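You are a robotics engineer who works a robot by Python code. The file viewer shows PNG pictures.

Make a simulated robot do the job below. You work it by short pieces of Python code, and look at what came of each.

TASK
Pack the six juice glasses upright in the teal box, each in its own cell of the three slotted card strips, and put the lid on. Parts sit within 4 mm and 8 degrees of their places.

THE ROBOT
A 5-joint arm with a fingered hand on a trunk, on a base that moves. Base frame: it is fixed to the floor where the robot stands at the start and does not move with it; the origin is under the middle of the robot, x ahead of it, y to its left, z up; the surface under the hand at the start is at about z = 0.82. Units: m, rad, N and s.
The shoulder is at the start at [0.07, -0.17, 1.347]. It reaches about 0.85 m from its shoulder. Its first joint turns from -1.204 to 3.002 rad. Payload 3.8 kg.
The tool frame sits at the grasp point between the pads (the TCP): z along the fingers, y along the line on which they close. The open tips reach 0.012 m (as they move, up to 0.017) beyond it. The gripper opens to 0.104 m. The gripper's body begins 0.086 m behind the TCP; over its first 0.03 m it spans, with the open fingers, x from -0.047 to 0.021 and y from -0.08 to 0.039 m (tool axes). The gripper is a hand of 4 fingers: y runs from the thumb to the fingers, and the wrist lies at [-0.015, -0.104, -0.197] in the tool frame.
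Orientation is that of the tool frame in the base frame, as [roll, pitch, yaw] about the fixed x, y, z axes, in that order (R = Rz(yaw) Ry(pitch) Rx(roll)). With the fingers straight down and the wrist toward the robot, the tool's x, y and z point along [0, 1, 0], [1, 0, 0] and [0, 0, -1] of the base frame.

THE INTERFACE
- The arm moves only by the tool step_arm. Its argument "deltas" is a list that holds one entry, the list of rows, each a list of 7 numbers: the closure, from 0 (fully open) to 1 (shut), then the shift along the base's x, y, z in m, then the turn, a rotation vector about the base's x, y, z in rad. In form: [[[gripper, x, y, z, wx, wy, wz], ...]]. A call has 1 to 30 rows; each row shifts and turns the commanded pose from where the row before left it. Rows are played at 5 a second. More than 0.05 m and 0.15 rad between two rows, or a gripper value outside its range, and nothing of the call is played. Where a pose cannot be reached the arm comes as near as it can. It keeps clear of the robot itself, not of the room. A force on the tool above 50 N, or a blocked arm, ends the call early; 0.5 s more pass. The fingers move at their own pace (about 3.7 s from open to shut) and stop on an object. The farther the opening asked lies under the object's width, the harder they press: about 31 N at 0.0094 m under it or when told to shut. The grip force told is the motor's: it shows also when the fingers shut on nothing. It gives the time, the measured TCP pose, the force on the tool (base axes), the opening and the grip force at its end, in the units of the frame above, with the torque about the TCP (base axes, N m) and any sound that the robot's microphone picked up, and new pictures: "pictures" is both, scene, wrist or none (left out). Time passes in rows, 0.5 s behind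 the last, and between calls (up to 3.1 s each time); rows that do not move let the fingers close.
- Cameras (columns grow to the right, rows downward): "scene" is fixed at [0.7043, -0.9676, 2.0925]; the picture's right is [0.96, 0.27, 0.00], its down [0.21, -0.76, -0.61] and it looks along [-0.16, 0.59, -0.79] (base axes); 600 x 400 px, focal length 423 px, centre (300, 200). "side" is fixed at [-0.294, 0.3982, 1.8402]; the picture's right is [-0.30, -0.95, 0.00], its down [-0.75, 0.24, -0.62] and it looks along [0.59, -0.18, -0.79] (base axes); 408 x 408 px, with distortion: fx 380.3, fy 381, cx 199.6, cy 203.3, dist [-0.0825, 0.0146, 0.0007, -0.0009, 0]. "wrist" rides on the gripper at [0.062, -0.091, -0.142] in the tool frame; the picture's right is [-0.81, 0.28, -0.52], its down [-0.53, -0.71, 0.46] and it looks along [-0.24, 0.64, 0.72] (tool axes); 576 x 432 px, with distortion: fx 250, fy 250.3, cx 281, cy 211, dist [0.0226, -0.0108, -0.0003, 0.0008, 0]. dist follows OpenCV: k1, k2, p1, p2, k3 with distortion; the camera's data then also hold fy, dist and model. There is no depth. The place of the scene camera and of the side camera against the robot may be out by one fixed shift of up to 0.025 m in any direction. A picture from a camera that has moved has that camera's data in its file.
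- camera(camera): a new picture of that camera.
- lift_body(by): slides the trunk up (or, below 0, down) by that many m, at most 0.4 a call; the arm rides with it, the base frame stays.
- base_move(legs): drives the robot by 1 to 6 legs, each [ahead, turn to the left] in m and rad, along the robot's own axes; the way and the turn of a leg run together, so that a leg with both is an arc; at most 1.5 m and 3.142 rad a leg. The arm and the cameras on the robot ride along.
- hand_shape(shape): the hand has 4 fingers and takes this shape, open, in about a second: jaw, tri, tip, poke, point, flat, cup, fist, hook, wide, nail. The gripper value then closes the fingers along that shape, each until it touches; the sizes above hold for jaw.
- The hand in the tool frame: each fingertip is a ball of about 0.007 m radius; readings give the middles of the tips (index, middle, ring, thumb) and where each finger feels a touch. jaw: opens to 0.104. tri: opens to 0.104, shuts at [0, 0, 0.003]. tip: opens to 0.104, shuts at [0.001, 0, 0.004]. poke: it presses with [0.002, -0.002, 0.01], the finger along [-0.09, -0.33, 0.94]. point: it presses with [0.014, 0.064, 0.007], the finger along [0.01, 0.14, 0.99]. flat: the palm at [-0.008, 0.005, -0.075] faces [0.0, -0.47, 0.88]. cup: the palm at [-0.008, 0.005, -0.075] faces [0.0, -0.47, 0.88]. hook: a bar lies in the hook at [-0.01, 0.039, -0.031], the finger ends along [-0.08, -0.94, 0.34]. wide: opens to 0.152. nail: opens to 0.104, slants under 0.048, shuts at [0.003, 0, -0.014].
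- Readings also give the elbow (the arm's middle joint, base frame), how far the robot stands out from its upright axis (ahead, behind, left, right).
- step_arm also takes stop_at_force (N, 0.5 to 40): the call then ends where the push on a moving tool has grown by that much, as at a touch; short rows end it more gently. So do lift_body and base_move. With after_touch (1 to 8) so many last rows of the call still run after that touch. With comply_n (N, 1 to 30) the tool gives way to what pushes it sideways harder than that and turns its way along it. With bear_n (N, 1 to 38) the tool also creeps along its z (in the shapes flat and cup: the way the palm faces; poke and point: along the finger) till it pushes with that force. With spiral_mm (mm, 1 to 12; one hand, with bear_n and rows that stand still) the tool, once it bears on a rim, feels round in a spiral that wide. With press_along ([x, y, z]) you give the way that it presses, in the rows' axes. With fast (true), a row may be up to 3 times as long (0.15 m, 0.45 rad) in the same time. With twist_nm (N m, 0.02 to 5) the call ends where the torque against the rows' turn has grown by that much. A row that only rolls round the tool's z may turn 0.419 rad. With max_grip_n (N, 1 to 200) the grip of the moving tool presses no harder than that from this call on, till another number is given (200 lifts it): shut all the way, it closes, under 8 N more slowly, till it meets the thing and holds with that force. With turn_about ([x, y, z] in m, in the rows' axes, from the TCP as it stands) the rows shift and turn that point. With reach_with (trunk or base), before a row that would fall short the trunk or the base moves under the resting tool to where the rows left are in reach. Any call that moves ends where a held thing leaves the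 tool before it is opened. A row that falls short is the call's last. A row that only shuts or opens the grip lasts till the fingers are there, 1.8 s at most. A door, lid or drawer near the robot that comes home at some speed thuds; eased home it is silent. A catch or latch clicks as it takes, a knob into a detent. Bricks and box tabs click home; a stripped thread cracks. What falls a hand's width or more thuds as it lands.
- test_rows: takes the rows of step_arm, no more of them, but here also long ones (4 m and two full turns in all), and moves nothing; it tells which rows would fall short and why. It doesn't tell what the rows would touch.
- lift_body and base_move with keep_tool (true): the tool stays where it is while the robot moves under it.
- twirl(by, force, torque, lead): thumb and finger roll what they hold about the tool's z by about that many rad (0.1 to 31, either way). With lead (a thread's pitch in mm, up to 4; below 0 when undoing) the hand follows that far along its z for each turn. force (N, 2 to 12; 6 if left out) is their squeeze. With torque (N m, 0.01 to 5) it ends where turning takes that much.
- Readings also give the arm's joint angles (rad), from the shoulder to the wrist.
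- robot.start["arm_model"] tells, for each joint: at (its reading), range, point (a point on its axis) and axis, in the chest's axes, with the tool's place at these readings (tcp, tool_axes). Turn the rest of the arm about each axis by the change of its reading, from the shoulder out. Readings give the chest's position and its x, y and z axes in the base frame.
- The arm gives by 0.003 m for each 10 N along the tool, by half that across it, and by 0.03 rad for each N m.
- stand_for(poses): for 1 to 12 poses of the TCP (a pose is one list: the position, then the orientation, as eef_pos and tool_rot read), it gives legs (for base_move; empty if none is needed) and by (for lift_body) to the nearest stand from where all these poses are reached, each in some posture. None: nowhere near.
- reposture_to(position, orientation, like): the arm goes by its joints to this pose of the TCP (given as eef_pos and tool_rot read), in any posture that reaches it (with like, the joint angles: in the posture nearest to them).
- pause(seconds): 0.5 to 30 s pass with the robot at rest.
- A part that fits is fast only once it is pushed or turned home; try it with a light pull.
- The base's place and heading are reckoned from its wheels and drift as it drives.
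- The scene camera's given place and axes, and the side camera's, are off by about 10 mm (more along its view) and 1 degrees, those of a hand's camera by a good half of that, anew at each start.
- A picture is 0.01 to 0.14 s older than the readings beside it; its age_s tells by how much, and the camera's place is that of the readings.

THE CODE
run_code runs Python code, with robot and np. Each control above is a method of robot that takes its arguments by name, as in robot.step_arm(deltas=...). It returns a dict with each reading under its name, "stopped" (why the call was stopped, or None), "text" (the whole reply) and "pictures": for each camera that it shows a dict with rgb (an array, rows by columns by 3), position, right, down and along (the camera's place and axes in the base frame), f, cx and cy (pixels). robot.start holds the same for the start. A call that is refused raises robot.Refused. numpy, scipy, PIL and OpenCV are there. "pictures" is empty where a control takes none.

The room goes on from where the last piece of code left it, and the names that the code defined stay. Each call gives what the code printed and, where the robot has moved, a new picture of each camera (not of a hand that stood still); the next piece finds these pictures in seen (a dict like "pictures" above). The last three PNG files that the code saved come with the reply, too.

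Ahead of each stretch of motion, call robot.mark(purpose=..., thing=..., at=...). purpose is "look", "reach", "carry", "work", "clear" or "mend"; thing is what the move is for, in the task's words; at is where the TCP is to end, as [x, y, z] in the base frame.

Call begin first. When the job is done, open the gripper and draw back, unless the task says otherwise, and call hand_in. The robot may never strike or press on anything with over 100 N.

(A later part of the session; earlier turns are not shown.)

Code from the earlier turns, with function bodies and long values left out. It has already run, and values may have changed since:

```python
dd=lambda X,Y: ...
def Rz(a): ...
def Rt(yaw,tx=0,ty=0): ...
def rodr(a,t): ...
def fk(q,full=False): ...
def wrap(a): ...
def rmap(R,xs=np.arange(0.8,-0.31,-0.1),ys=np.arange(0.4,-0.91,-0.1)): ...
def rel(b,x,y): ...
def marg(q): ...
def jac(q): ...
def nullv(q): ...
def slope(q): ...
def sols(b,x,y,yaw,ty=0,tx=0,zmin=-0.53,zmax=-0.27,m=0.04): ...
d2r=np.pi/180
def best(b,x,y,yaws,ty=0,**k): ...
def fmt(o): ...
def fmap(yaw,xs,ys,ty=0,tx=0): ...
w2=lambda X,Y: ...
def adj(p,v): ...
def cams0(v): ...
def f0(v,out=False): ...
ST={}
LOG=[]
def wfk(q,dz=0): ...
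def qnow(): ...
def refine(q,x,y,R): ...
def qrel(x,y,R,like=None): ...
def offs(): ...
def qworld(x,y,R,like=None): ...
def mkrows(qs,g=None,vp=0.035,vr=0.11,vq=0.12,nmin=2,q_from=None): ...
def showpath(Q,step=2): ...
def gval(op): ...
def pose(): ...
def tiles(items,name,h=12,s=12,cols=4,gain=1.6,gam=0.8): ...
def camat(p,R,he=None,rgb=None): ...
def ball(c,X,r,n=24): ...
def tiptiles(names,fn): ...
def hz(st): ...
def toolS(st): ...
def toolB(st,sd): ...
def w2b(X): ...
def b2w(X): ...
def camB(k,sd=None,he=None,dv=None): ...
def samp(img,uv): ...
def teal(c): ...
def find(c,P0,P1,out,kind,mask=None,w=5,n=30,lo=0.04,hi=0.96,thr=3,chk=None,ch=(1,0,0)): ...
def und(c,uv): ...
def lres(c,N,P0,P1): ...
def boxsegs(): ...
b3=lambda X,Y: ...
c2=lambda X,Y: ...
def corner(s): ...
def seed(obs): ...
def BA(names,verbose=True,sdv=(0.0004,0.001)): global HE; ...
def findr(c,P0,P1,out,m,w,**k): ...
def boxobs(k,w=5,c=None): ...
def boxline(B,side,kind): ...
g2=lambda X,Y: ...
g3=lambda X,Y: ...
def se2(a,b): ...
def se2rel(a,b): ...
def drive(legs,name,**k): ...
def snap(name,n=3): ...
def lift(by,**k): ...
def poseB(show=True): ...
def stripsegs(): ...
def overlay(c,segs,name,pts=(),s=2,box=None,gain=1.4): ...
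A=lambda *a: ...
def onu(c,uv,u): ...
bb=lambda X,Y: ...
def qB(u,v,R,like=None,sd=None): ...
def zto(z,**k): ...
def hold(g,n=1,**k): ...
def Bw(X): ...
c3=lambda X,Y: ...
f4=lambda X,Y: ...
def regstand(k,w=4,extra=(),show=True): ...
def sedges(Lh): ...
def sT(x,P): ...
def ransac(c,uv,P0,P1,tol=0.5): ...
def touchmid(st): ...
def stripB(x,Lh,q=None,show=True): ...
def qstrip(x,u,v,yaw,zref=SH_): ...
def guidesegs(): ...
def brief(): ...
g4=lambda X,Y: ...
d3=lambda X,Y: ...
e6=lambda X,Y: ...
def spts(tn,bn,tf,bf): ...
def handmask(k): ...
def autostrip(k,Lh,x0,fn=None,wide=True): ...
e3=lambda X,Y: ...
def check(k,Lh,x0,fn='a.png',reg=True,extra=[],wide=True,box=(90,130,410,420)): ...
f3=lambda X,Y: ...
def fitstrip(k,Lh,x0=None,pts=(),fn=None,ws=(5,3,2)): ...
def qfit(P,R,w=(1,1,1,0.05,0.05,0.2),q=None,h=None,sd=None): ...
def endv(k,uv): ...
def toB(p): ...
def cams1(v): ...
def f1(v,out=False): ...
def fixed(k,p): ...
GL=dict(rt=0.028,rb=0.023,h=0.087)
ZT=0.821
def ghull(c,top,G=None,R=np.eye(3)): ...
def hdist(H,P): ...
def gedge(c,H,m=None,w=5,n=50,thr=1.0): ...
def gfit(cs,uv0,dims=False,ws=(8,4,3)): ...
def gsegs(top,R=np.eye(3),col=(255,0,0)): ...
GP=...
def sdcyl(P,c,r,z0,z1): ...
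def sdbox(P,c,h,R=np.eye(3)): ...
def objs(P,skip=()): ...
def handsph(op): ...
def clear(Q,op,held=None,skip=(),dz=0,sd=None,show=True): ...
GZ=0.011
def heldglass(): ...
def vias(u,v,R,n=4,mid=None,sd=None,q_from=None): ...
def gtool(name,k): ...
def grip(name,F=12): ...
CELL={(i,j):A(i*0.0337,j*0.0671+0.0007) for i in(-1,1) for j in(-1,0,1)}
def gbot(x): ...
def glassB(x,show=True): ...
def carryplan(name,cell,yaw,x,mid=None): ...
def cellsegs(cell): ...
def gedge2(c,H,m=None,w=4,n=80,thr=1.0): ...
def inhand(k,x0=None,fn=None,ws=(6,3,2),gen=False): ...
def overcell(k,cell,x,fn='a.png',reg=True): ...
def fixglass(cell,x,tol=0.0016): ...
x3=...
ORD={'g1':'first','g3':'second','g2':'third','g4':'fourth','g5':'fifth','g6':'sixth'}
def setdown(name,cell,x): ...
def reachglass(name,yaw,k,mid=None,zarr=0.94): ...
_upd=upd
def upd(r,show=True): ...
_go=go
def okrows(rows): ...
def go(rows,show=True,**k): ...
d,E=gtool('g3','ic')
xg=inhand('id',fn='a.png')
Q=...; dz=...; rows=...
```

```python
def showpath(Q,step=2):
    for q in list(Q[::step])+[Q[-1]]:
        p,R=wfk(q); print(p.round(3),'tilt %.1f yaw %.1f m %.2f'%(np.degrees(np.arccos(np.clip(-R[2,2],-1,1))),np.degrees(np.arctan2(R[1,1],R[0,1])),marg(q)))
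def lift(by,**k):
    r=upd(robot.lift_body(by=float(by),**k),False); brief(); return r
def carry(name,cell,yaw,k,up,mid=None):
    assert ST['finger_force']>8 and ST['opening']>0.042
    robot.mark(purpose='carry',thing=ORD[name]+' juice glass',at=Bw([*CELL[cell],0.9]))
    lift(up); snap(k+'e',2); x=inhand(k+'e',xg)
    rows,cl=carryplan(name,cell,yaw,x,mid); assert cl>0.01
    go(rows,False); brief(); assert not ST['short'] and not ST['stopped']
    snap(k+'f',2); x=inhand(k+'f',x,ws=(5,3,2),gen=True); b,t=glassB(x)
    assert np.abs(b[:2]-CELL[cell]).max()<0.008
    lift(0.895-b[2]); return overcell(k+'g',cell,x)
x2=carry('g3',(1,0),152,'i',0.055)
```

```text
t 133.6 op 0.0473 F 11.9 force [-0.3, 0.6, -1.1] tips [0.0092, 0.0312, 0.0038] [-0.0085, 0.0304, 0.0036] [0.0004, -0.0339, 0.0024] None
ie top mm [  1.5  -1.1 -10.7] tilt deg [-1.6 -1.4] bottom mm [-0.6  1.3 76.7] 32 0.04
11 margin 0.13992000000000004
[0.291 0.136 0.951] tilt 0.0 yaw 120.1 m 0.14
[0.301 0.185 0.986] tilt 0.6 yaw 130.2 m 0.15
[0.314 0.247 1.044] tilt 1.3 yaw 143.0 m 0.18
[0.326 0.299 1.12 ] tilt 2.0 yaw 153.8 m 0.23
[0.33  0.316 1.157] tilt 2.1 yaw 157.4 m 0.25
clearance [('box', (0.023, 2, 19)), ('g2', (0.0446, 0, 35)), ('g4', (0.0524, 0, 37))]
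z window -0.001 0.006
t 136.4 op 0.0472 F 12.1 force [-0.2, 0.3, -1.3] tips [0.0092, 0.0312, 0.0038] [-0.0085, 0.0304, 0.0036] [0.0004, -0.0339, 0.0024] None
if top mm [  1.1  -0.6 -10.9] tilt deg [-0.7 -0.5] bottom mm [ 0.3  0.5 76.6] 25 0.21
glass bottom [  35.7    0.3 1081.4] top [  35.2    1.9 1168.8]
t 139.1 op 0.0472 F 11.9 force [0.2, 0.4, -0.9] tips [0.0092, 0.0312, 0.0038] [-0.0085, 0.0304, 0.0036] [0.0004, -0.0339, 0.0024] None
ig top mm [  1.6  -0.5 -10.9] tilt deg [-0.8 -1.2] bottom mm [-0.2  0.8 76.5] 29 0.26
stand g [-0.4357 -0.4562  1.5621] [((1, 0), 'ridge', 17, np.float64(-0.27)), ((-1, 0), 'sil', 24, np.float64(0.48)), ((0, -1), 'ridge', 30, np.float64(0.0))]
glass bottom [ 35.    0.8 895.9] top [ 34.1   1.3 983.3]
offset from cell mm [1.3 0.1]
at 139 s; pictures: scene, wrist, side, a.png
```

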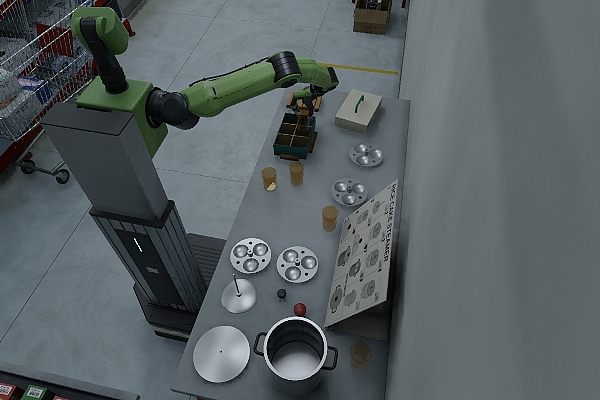

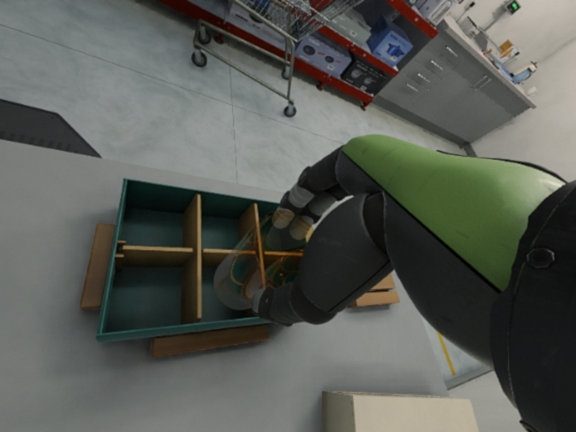

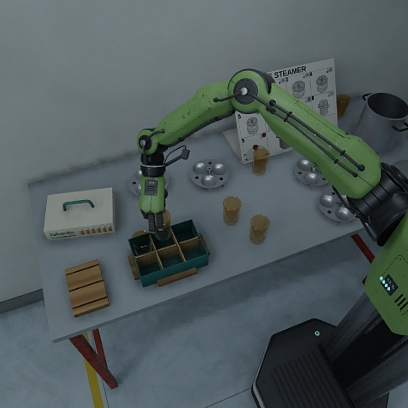

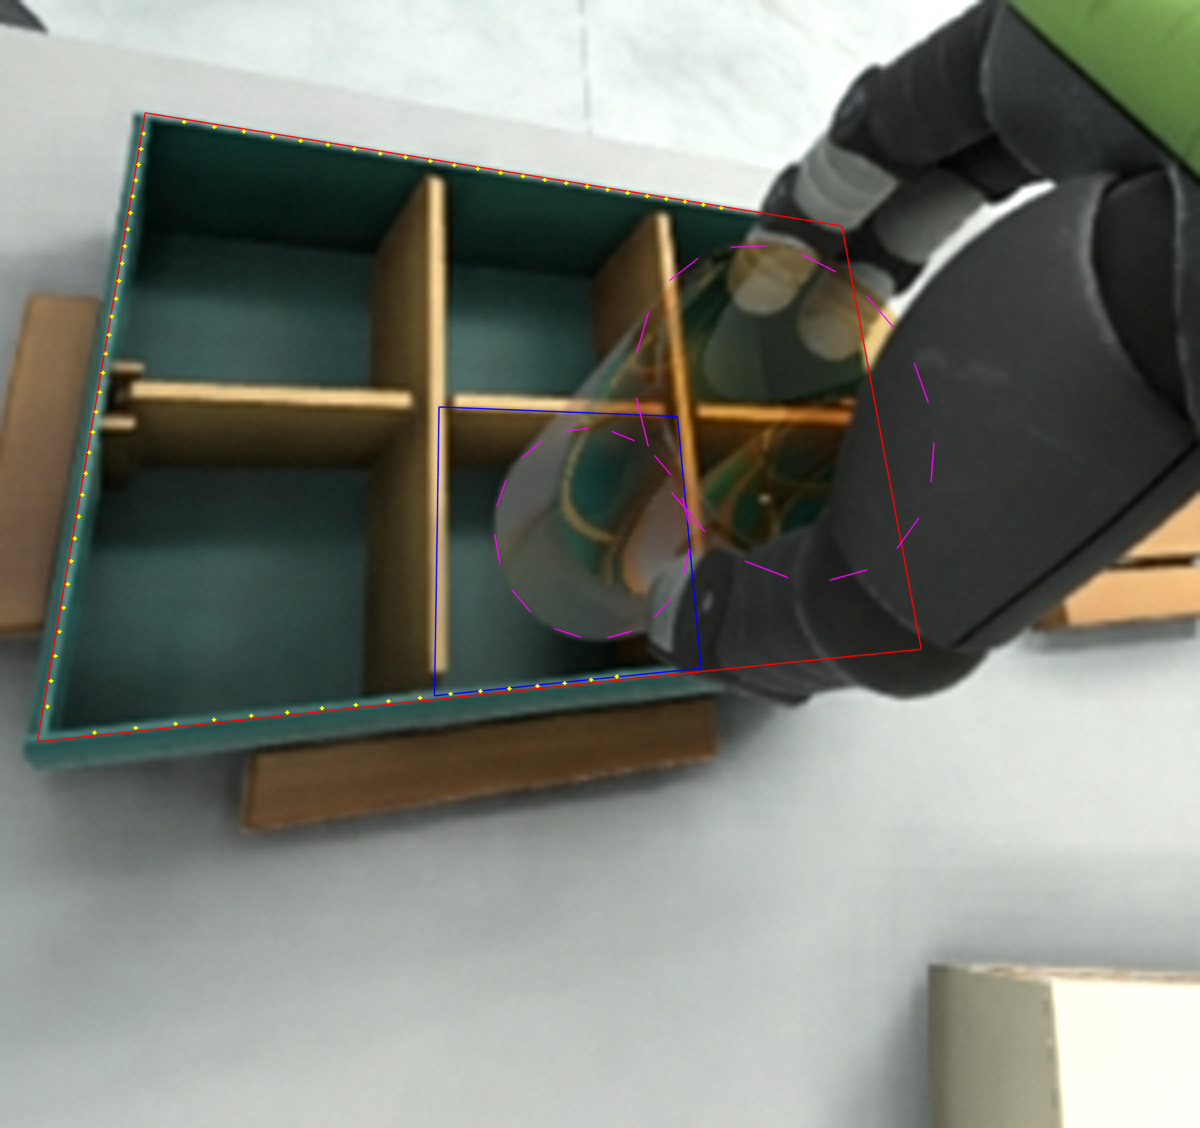

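```python
def insert(name,cell,x):
    fixglass(cell,x); b,t=glassB(x); assert np.abs(b[:2]-CELL[cell]).max()<0.0025
    assert clear([ST['q']],0.067,skip=(name,),dz=0.8235-b[2])>0.002
    lift(0.833-b[2]); assert not ST['stopped'] and ST['force'][2]<2
    setdown(name,cell,x)
insert('g3',(1,0),x2)
reachglass('g2',118,'j')
overlay(camB('ja'),boxsegs()+gsegs(GP['g1']+[0,0,GL['h']])[:24:2]+gsegs(GP['g3']+[0,0,GL['h']])[:24:2],'a.png',s=5,box=(70,220,300,412),gain=1.8)
```

```text
glass bottom [ 35.    0.8 895.9] top [ 34.1   1.3 983.3]
clearance [('box', (0.0052, 0, 3)), ('g1', (0.0136, 0, 3)), ('table', (0.0662, 0, 3))]
t 140.4 op 0.0472 F 12.3 force [0.4, 0.8, -1.6] tips [0.0092, 0.0312, 0.0038] [-0.0085, 0.0304, 0.0036] [0.0004, -0.0339, 0.0024] None
!! stopped: the force on the tool changed by as much as was asked; the commanded pose is now the measured one
t 141.9 op 0.0472 F 12.0 force [0.4, -0.9, -0.2] tips [0.0092, 0.0312, 0.0038] [-0.0081, 0.0315, 0.0042] [0.0004, -0.0339, 0.0024] the force on the tool changed by as much as was asked; the commanded pose is now the measured one
glass bottom [ 35.6  -0.  824.2] top [ 35.1   0.6 911.6]
t 143.2 op 0.0684 F 0.0 force [0.2, -0.2, -0.5] tips [0.0083, 0.0404, 0.0034] [-0.008, 0.04, 0.0042] [-0.0008, -0.0417, 0.0029] None
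t 146.9 op 0.0685 F 0.1 force [-0.5, 0.3, -0.1] tips [0.0083, 0.0404, 0.0034] [-0.008, 0.0406, 0.0039] [-0.0008, -0.0417, 0.0029] None
12 0.09673441476082867
clearance [('g2', (0.0251, 12, 6)), ('g4', (0.076, 12, 0)), ('box', (0.0824, 10, 3))]
z window -0.002 0.003
t 149.7 op 0.0818 F 0.0 force [1.4, -0.4, -0.8] tips [0.008, 0.0468, 0.0046] [-0.0076, 0.047, 0.0035] [-0.0004, -0.0484, 0.0033] None
glass [ 0.0582 -0.2316  0.029   0.0239  0.0875] [(36, np.float64(0.08))]
B: TCP [ 0.0572 -0.2296  0.94  ] yaw 117.94 tilt x,y [-0.26  0.04] offs [ 0.0002 -0.0002 -0.0015] [-0.0004  0.0026  0.0013]
glass top in tool mm [ 0.  -2.4 31.5]
clearance [('g2', (0.0085, 0, 6)), ('table', (0.0642, 0, 6)), ('box', (0.0646, 0, 5))]
t 150.8 op 0.0818 F 0.1 force [0.2, 0.5, -0.2] tips [0.008, 0.0468, 0.0046] [-0.0076, 0.047, 0.0035] [-0.0004, -0.0484, 0.0033] None
glass [ 0.059  -0.2324  0.029   0.0239  0.0875] [(20, np.float64(0.16))]
B: TCP [ 0.0576 -0.2295  0.8973] yaw 118.05 tilt x,y [-0.1   0.06] offs [-0.0006  0.0007 -0.0002] [0.0004 0.0026 0.0014]
glass top in tool mm [  0.1  -3.2 -11.1]
at 151 s; pictures: scene, wrist, side, b.png, a.png
```

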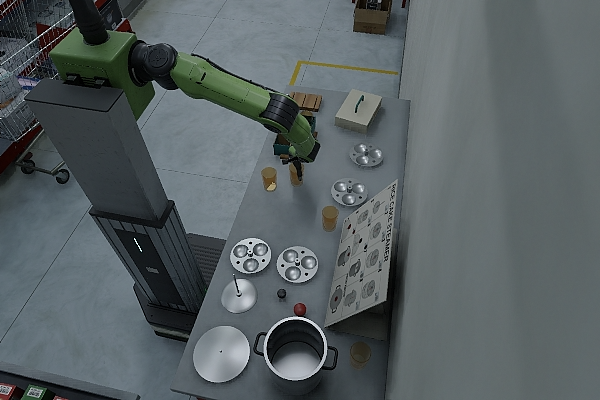

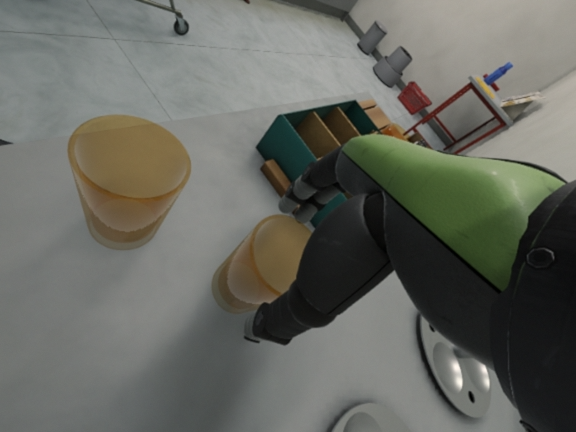

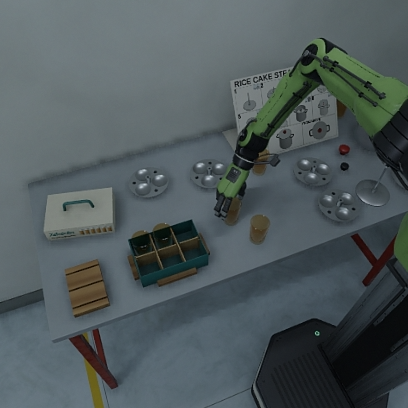

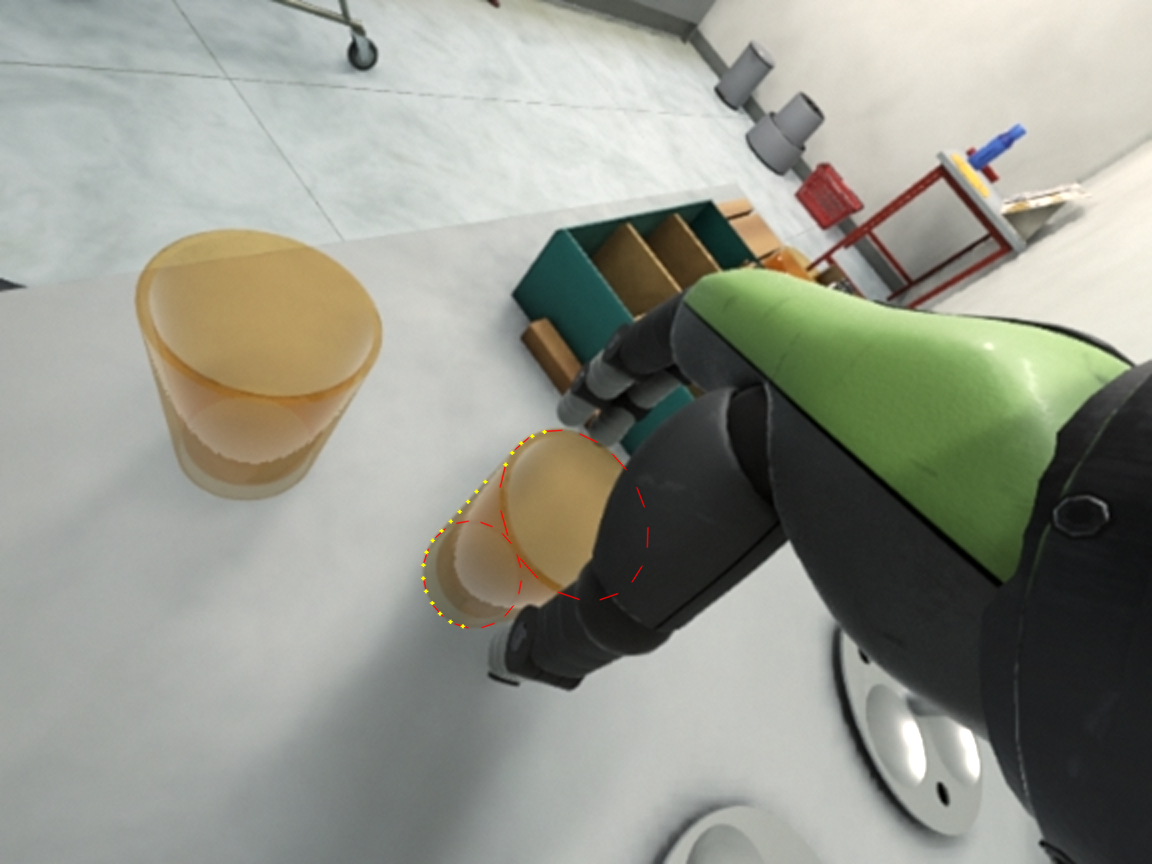

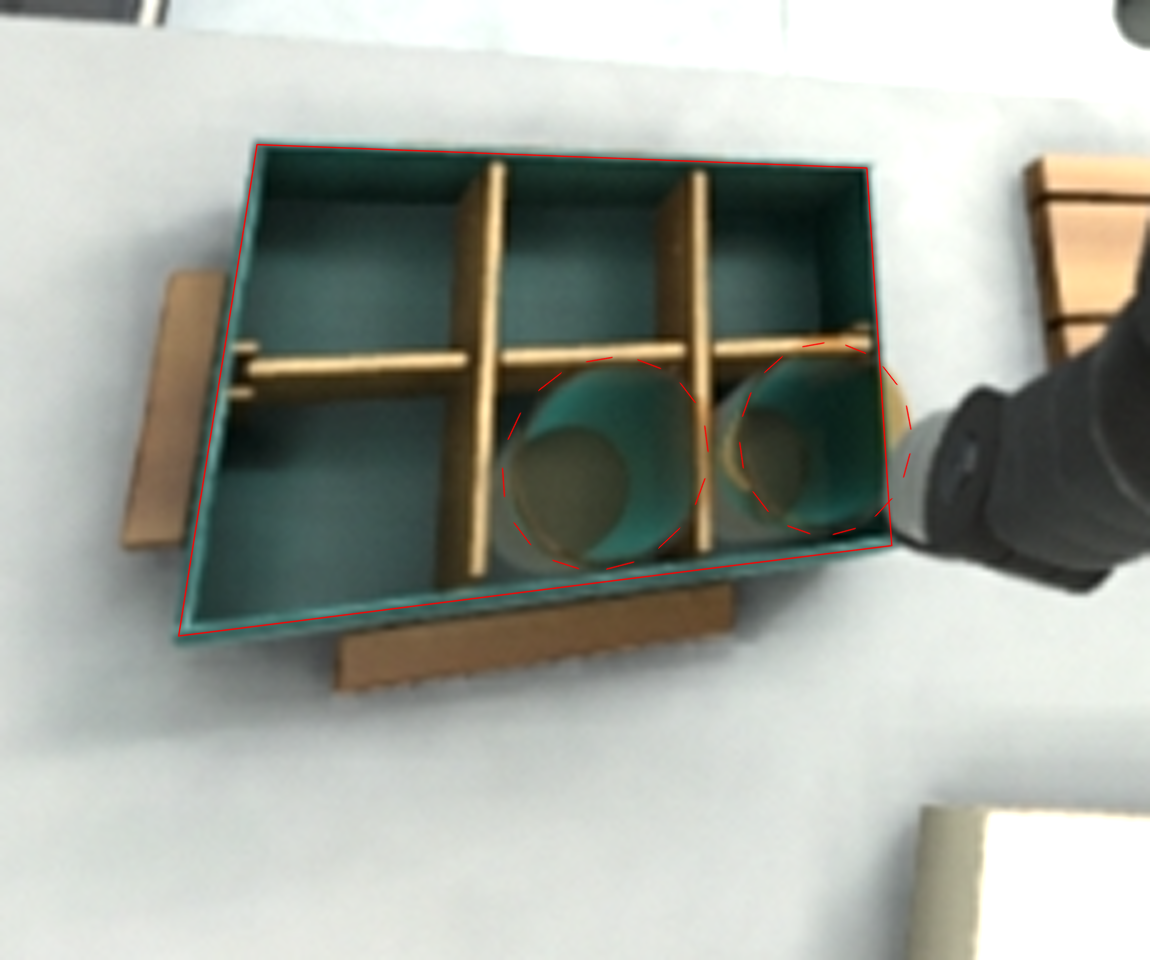

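```python
GP['g4'][:2]=gfit([(camB(k),handmask(k)) for k in('jb','jc')],GP['g4'][:2])[0][:2]
grip('g2'); snap('jd',2); xg=inhand('jd')
x2=carry('g2',(1,-1),152,'j',0.04)
overlay(camB('ja'),[],'b.png',s=11,box=(150,270,260,350),gain=3)
```

```text
glass [-0.0377 -0.2803  0.029   0.0239  0.0875] [(48, np.float64(0.48)), (48, np.float64(0.3))]
clock: 152.9 | eef_pos: [0.3765, 0.088, 0.8962] | tool_rot: [3.138, -0.003, -2.556] | force: [0.3, -0.7, 0.3] | mean force: [-0.12, 0.07, 0.02] | wrist_torque: [-0.01, -0.03, -0.02] | opening: 0.0474 | finger_force: 11.9 | fingertips: [[0.0087, 0.0287, 0.0041], [-0.0079, 0.0304, 0.0037], [-0.0255, -0.0071, -0.058], [-0.0006, -0.0355, 0.0034]] | touch: [[0.0068, 0.0251, 0.0044], [-0.0079, 0.0238, 0.0039], -, [-0.0001, -0.0305, 0.0032]] | joint angles: [-1.054, 1.342, 0.0, 1.475, 0.0, 0.398, 0.923] | joints allow a turn about the tool's z of: [0.0, 0.0] | trunk travel left (down, up): [-0.859, 0.081] | robot x, y, heading: [-0.0942, -0.1849, 1.652]
jd top mm [ -0.2  -0.8 -10.7] tilt deg [0.7 0.1] bottom mm [-0.1 -1.8 76.7] 30 0.02
t 154.0 op 0.0459 F 12.0 force [-0.5, 0.1, -1.0] tips [0.0078, 0.029, 0.004] [-0.009, 0.0289, 0.0045] [0.0003, -0.0357, 0.0027] None
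je top mm [ -0.4  -0.9 -10.4] tilt deg [0.8 0.5] bottom mm [ 0.3 -2.1 77. ] 31 0.02
8 margin 0.0970828888094375
[0.378 0.087 0.937] tilt 0.3 yaw 123.4 m 0.10
[0.363 0.15  0.982] tilt 0.5 yaw 136.5 m 0.10
[0.344 0.224 1.048] tilt 0.8 yaw 152.1 m 0.14
[0.338 0.249 1.078] tilt 0.9 yaw 157.4 m 0.17
clearance [('table', (0.039, 0, 23)), ('box', (0.0464, 4, 20)), ('g4', (0.0515, 0, 27))]
z window -0.005 0.003
t 156.0 op 0.0459 F 11.5 force [-0.1, -0.1, -1.1] tips [0.0078, 0.029, 0.004] [-0.0084, 0.0279, 0.0043] [0.0005, -0.0348, 0.0026] None
jf top mm [ -0.5  -1.  -10.4] tilt deg [1.  0.8] bottom mm [ 0.7 -2.5 77. ] 28 0.2
glass bottom [ 32.7 -67.6 999.5] top [  32.5  -66.6 1087. ]
t 157.8 op 0.0459 F 11.9 force [-0.3, -0.1, -2.2] tips [0.0095, 0.0277, 0.0043] [-0.008, 0.0289, 0.004] [0.0005, -0.0348, 0.0026] None
jg top mm [  0.1  -0.6 -10.5] tilt deg [1.5 0.3] bottom mm [ 0.6 -2.9 76.9] 28 0.18
stand g [-0.4361 -0.4549  1.5598] [((1, 0), 'ridge', 10, np.float64(-0.14)), ((-1, 0), 'sil', 12, np.float64(0.22)), ((0, -1), 'ridge', 30, np.float64(-0.0))]
glass bottom [ 34.1 -66.8 895.8] top [ 32.7 -66.3 983.3]
offset from cell mm [ 0.4 -0.4]
at 158 s; pictures: scene, wrist, side, a.png, b.png
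```

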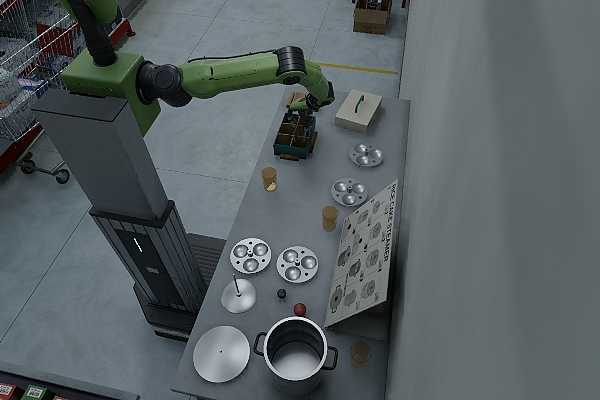

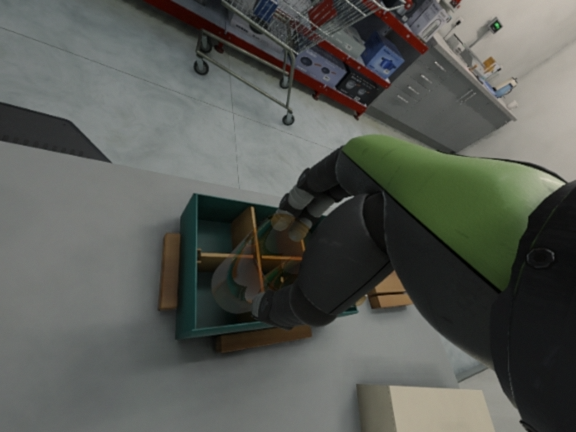

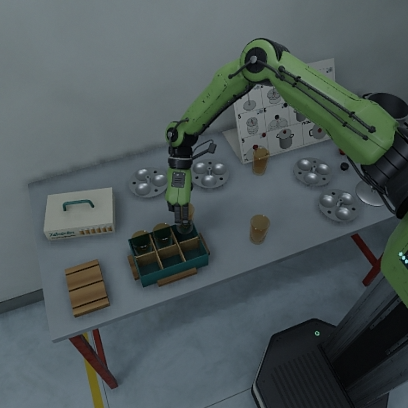

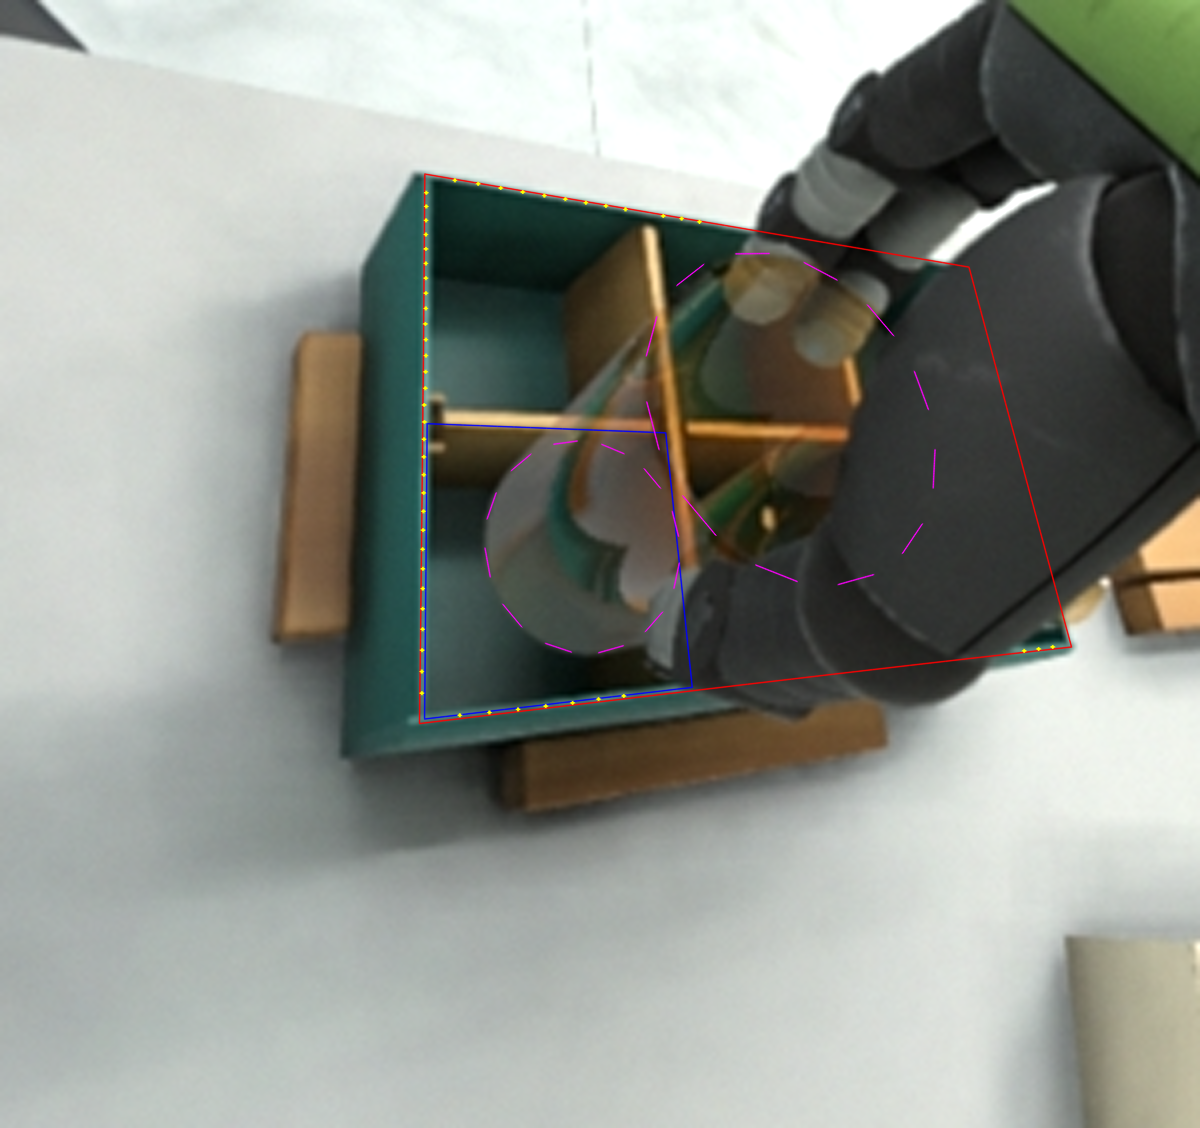

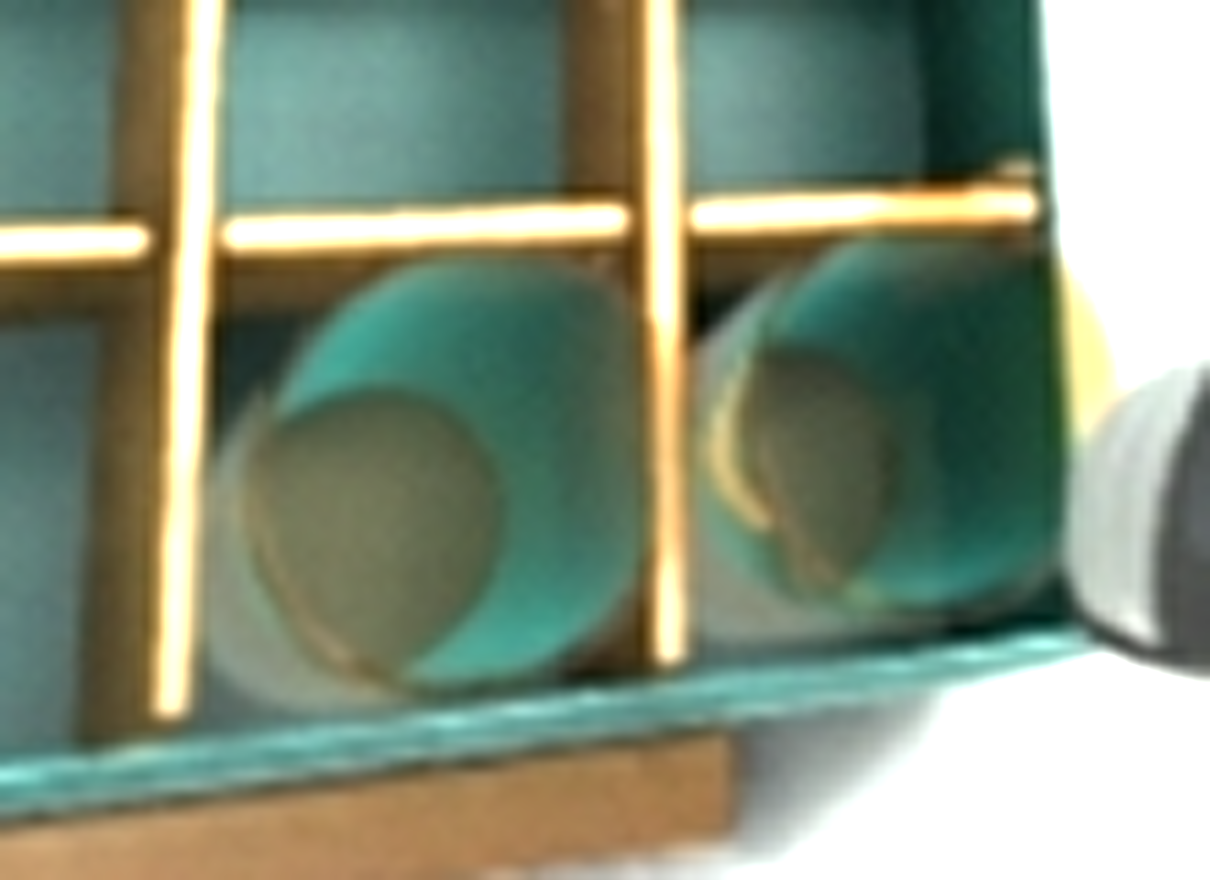

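```python
insert('g2',(1,-1),x2)
reachglass('g4',110,'k')
def placed(): return sum([gsegs(g+[0,0,GL['h']])[:24:2] for g in GP.values() if g[2]>0.822],[])
overlay(camB('ka'),boxsegs()+placed(),'a.png',s=6,box=(110,230,310,400),gain=2.2)
```

```text
glass bottom [ 34.1 -66.8 895.8] top [ 32.7 -66.3 983.3]
clearance [('box', (0.006, 0, 6)), ('g3', (0.0163, 0, 3)), ('g1', (0.0655, 0, 10))]
t 159.1 op 0.046 F 11.9 force [0.5, -0.1, -1.0] tips [0.0087, 0.0284, 0.0044] [-0.0086, 0.0279, 0.004] [0.0012, -0.0342, 0.0032] None
!! stopped: the force on the tool changed by as much as was asked; the commanded pose is now the measured one
t 160.5 op 0.0459 F 12.0 force [-0.4, 0.4, -0.5] tips [0.0086, 0.0276, 0.0037] [-0.0086, 0.0279, 0.004] [0.0012, -0.0342, 0.0032] the force on the tool changed by as much as was asked; the commanded pose is now the measured one
glass bottom [ 34.6 -66.7 823.1] top [ 33.2 -66.2 910.5]
t 161.9 op 0.0691 F 0.0 force [-1.0, 0.7, 0.4] tips [0.0086, 0.0398, 0.0031] [-0.0078, 0.0408, 0.0035] [0.0001, -0.0418, 0.0021] None
t 165.0 op 0.0692 F 0.0 force [-0.2, 0.0, 0.2] tips [0.0086, 0.0398, 0.0031] [-0.0078, 0.0408, 0.0035] [0.0001, -0.0418, 0.0021] None
11 0.07490185769154278
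clearance [('g4', (0.025, 11, 6)), ('g2', (0.1045, 6, 3)), ('table', (0.1066, 11, 6))]
z window -0.002 0.003
t 167.7 op 0.0815 F 0.0 force [-0.9, 0.4, -0.2] tips [0.0085, 0.0467, 0.0039] [-0.0079, 0.0468, 0.0036] [-0.0004, -0.0489, 0.003] None
glass [-0.0379 -0.2794  0.029   0.0239  0.0875] [(35, np.float64(0.06))]
B: TCP [-0.0375 -0.2783  0.9404] yaw 109.97 tilt x,y [-0.04 -0.01] offs [ 0.0001  0.0003 -0.0004] [-0.0016  0.0005  0.001 ]
glass top in tool mm [ 0.8 -0.8 31.9]
clearance [('g4', (0.01, 0, 6)), ('table', (0.0644, 0, 6)), ('box', (0.1068, 0, 5))]
t 168.9 op 0.0815 F 0.1 force [0.2, -0.4, 0.6] tips [0.0085, 0.0467, 0.0039] [-0.0079, 0.0468, 0.0036] [-0.0004, -0.0489, 0.003] None
glass [-0.0382 -0.2795  0.029   0.0239  0.0875] [(20, np.float64(0.16))]
B: TCP [-0.0384 -0.2784  0.8972] yaw 109.95 tilt x,y [-0.21  0.04] offs [ 0.0011 -0.0003 -0.0001] [-0.0012 -0.0024  0.0013]
glass top in tool mm [  0.3  -1.1 -11.2]
at 169 s; pictures: scene, wrist, side, b.png, a.png
```

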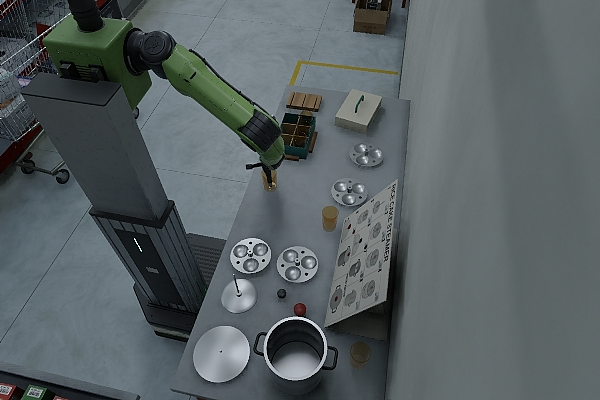

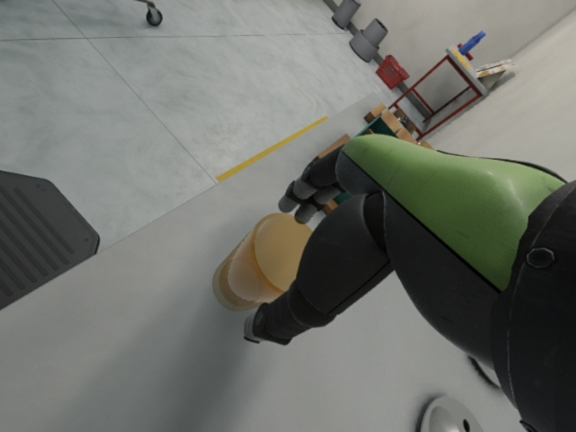

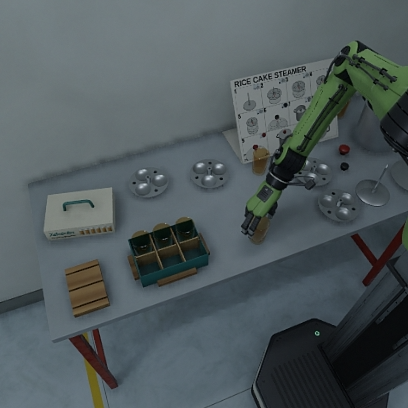

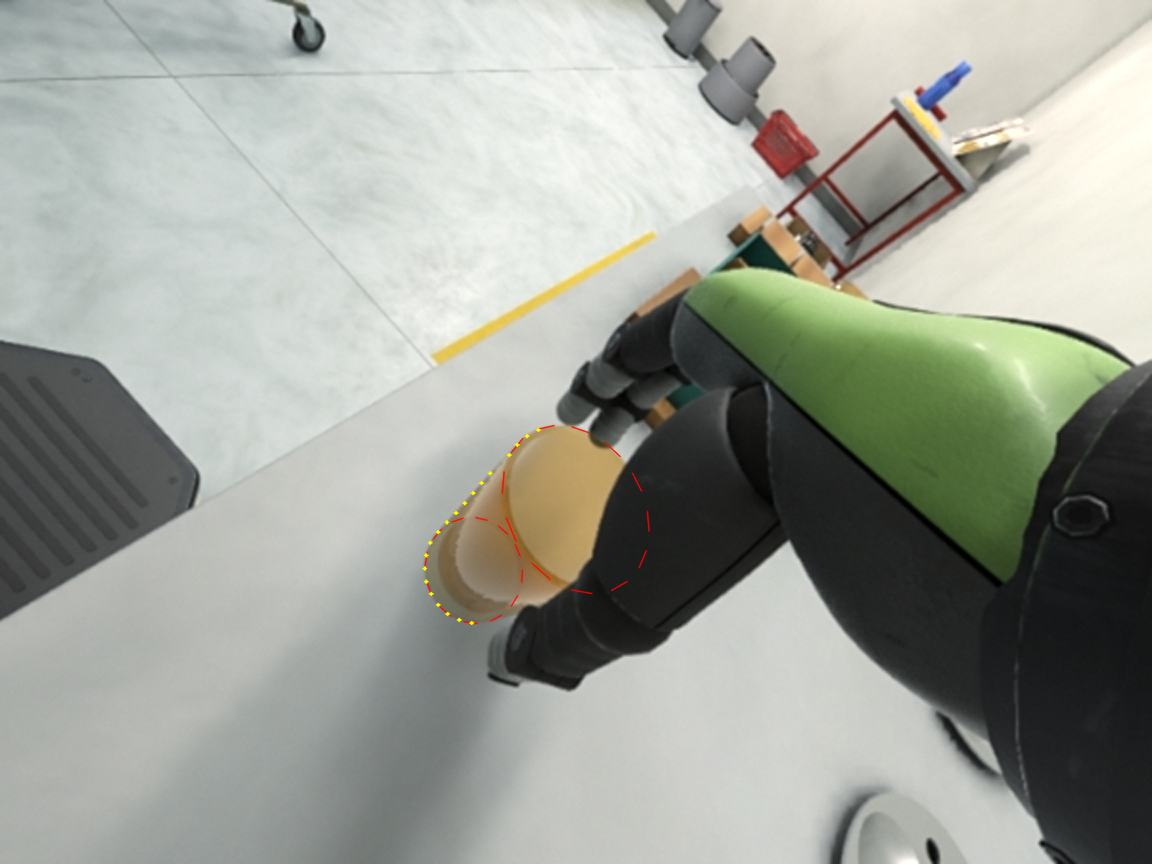

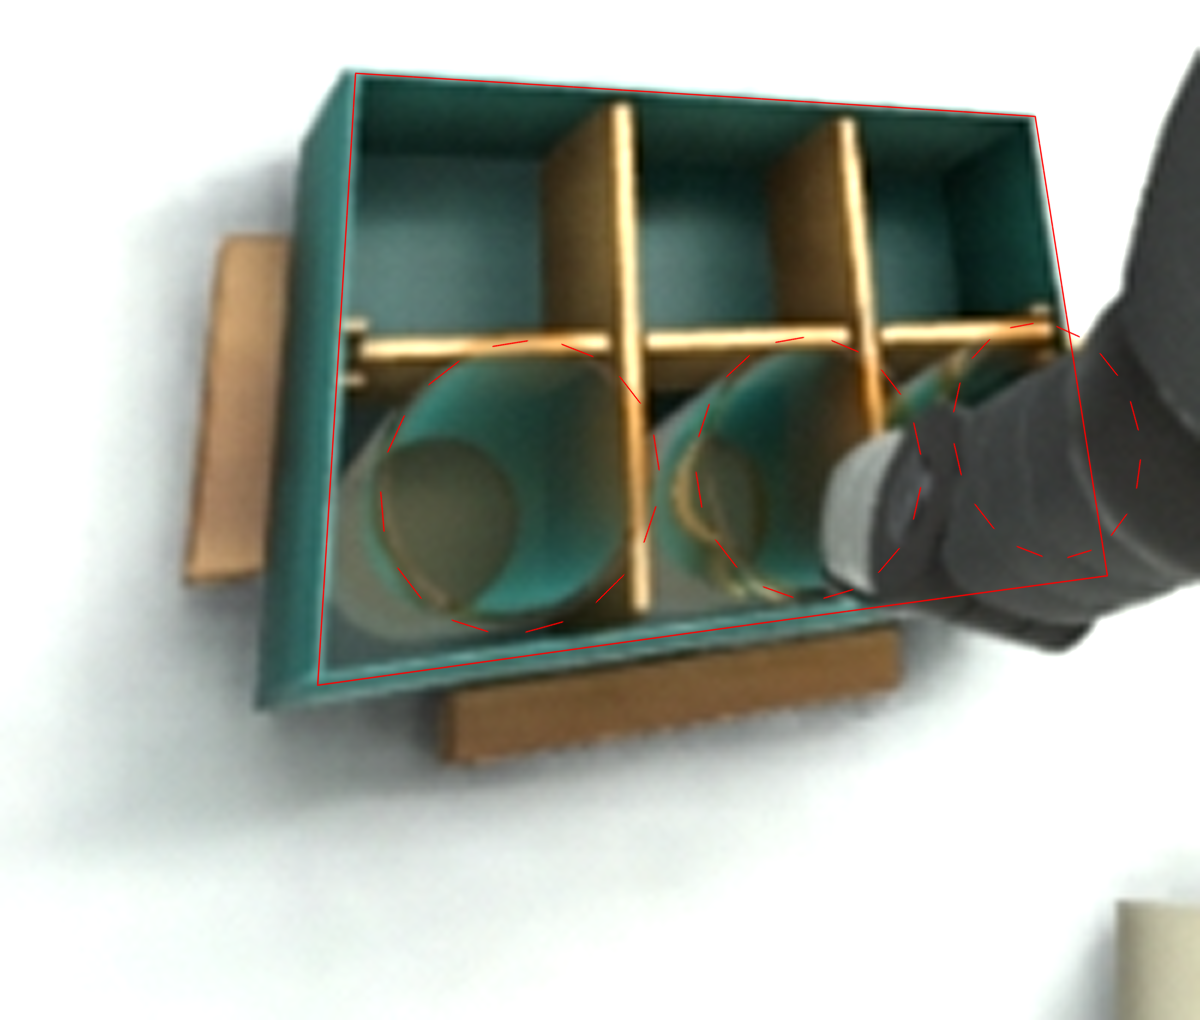

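```python
grip('g4'); snap('kd',2); xg=inhand('kd')
x2=carry('g4',(-1,-1),122,'k',0.035)
```

```text
clock: 171.3 | eef_pos: [0.2865, 0.0303, 0.8974] | tool_rot: [3.14, -0.001, -2.695] | force: [-0.4, 0.1, 0.2] | mean force: [-0.13, 0.03, 0.25] | wrist_torque: [-0.01, 0.0, 0.03] | opening: 0.0469 | finger_force: 11.7 | fingertips: [[0.009, 0.0272, 0.0049], [-0.0092, 0.028, 0.0037], [-0.0254, -0.0061, -0.0638], [0.0009, -0.0358, 0.0026]] | touch: [[0.0092, 0.0239, 0.0037], [-0.0069, 0.0241, 0.0036], -, [0.0, -0.0309, 0.0033]] | joint angles: [-1.072, 1.073, 0.0, 1.756, 0.0, 0.058, 0.768] | joints allow a turn about the tool's z of: [0.0, 0.0] | trunk travel left (down, up): [-0.894, 0.046] | robot x, y, heading: [-0.0942, -0.1849, 1.652]
kd top mm [ -0.2  -0.8 -10.3] tilt deg [1.3 0.5] bottom mm [ 0.6 -2.7 77.1] 31 0.07
t 172.4 op 0.0465 F 12.0 force [0.5, -0.1, -1.1] tips [0.009, 0.0272, 0.0049] [-0.0092, 0.028, 0.0037] [0.0009, -0.0358, 0.0026] None
ke top mm [ 0.  -1.1 -9.2] tilt deg [0.7 0.1] bottom mm [ 0.2 -2.2 78.2] 31 0.02
9 margin 0.07991999999999999
[0.286 0.031 0.932] tilt 0.2 yaw 115.6 m 0.08
[0.281 0.097 0.969] tilt 0.4 yaw 119.3 m 0.11
[0.274 0.184 1.025] tilt 0.6 yaw 124.1 m 0.18
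[0.269 0.244 1.072] tilt 0.7 yaw 127.6 m 0.24
[0.269 0.244 1.072] tilt 0.7 yaw 127.6 m 0.24
clearance [('table', (0.0343, 0, 25)), ('g2', (0.054, 6, 21)), ('box', (0.0545, 5, 19))]
z window -0.002 0.003
t 174.6 op 0.0465 F 11.9 force [-0.3, 0.7, -1.6] tips [0.009, 0.0272, 0.0049] [-0.0092, 0.028, 0.0037] [0.0009, -0.0358, 0.0026] None
kf top mm [ 0.3 -1.1 -9.2] tilt deg [1.  0.1] bottom mm [ 0.5 -2.6 78.2] 30 0.25
glass bottom [-33.7 -67.7 993.4] top [ -34.   -67.1 1080.9]
t 176.3 op 0.0465 F 12.0 force [0.3, -0.4, -0.2] tips [0.009, 0.0272, 0.0049] [-0.0092, 0.028, 0.0037] [0.0009, -0.0358, 0.0026] None
kg top mm [-0.1 -0.9 -9.3] tilt deg [1.1 0.6] bottom mm [ 0.8 -2.6 78.1] 29 0.19
stand g [-0.4356 -0.4551  1.5608] [((1, 0), 'sil', 8, np.float64(-0.32)), ((-1, 0), 'ridge', 6, np.float64(0.33)), ((0, -1), 'ridge', 30, np.float64(-0.0))]
glass bottom [-33.8 -67.1 895.8] top [-33.7 -66.1 983.2]
offset from cell mm [-0.1 -0.7]
at 176 s; pictures: scene, wrist, side, a.png
```

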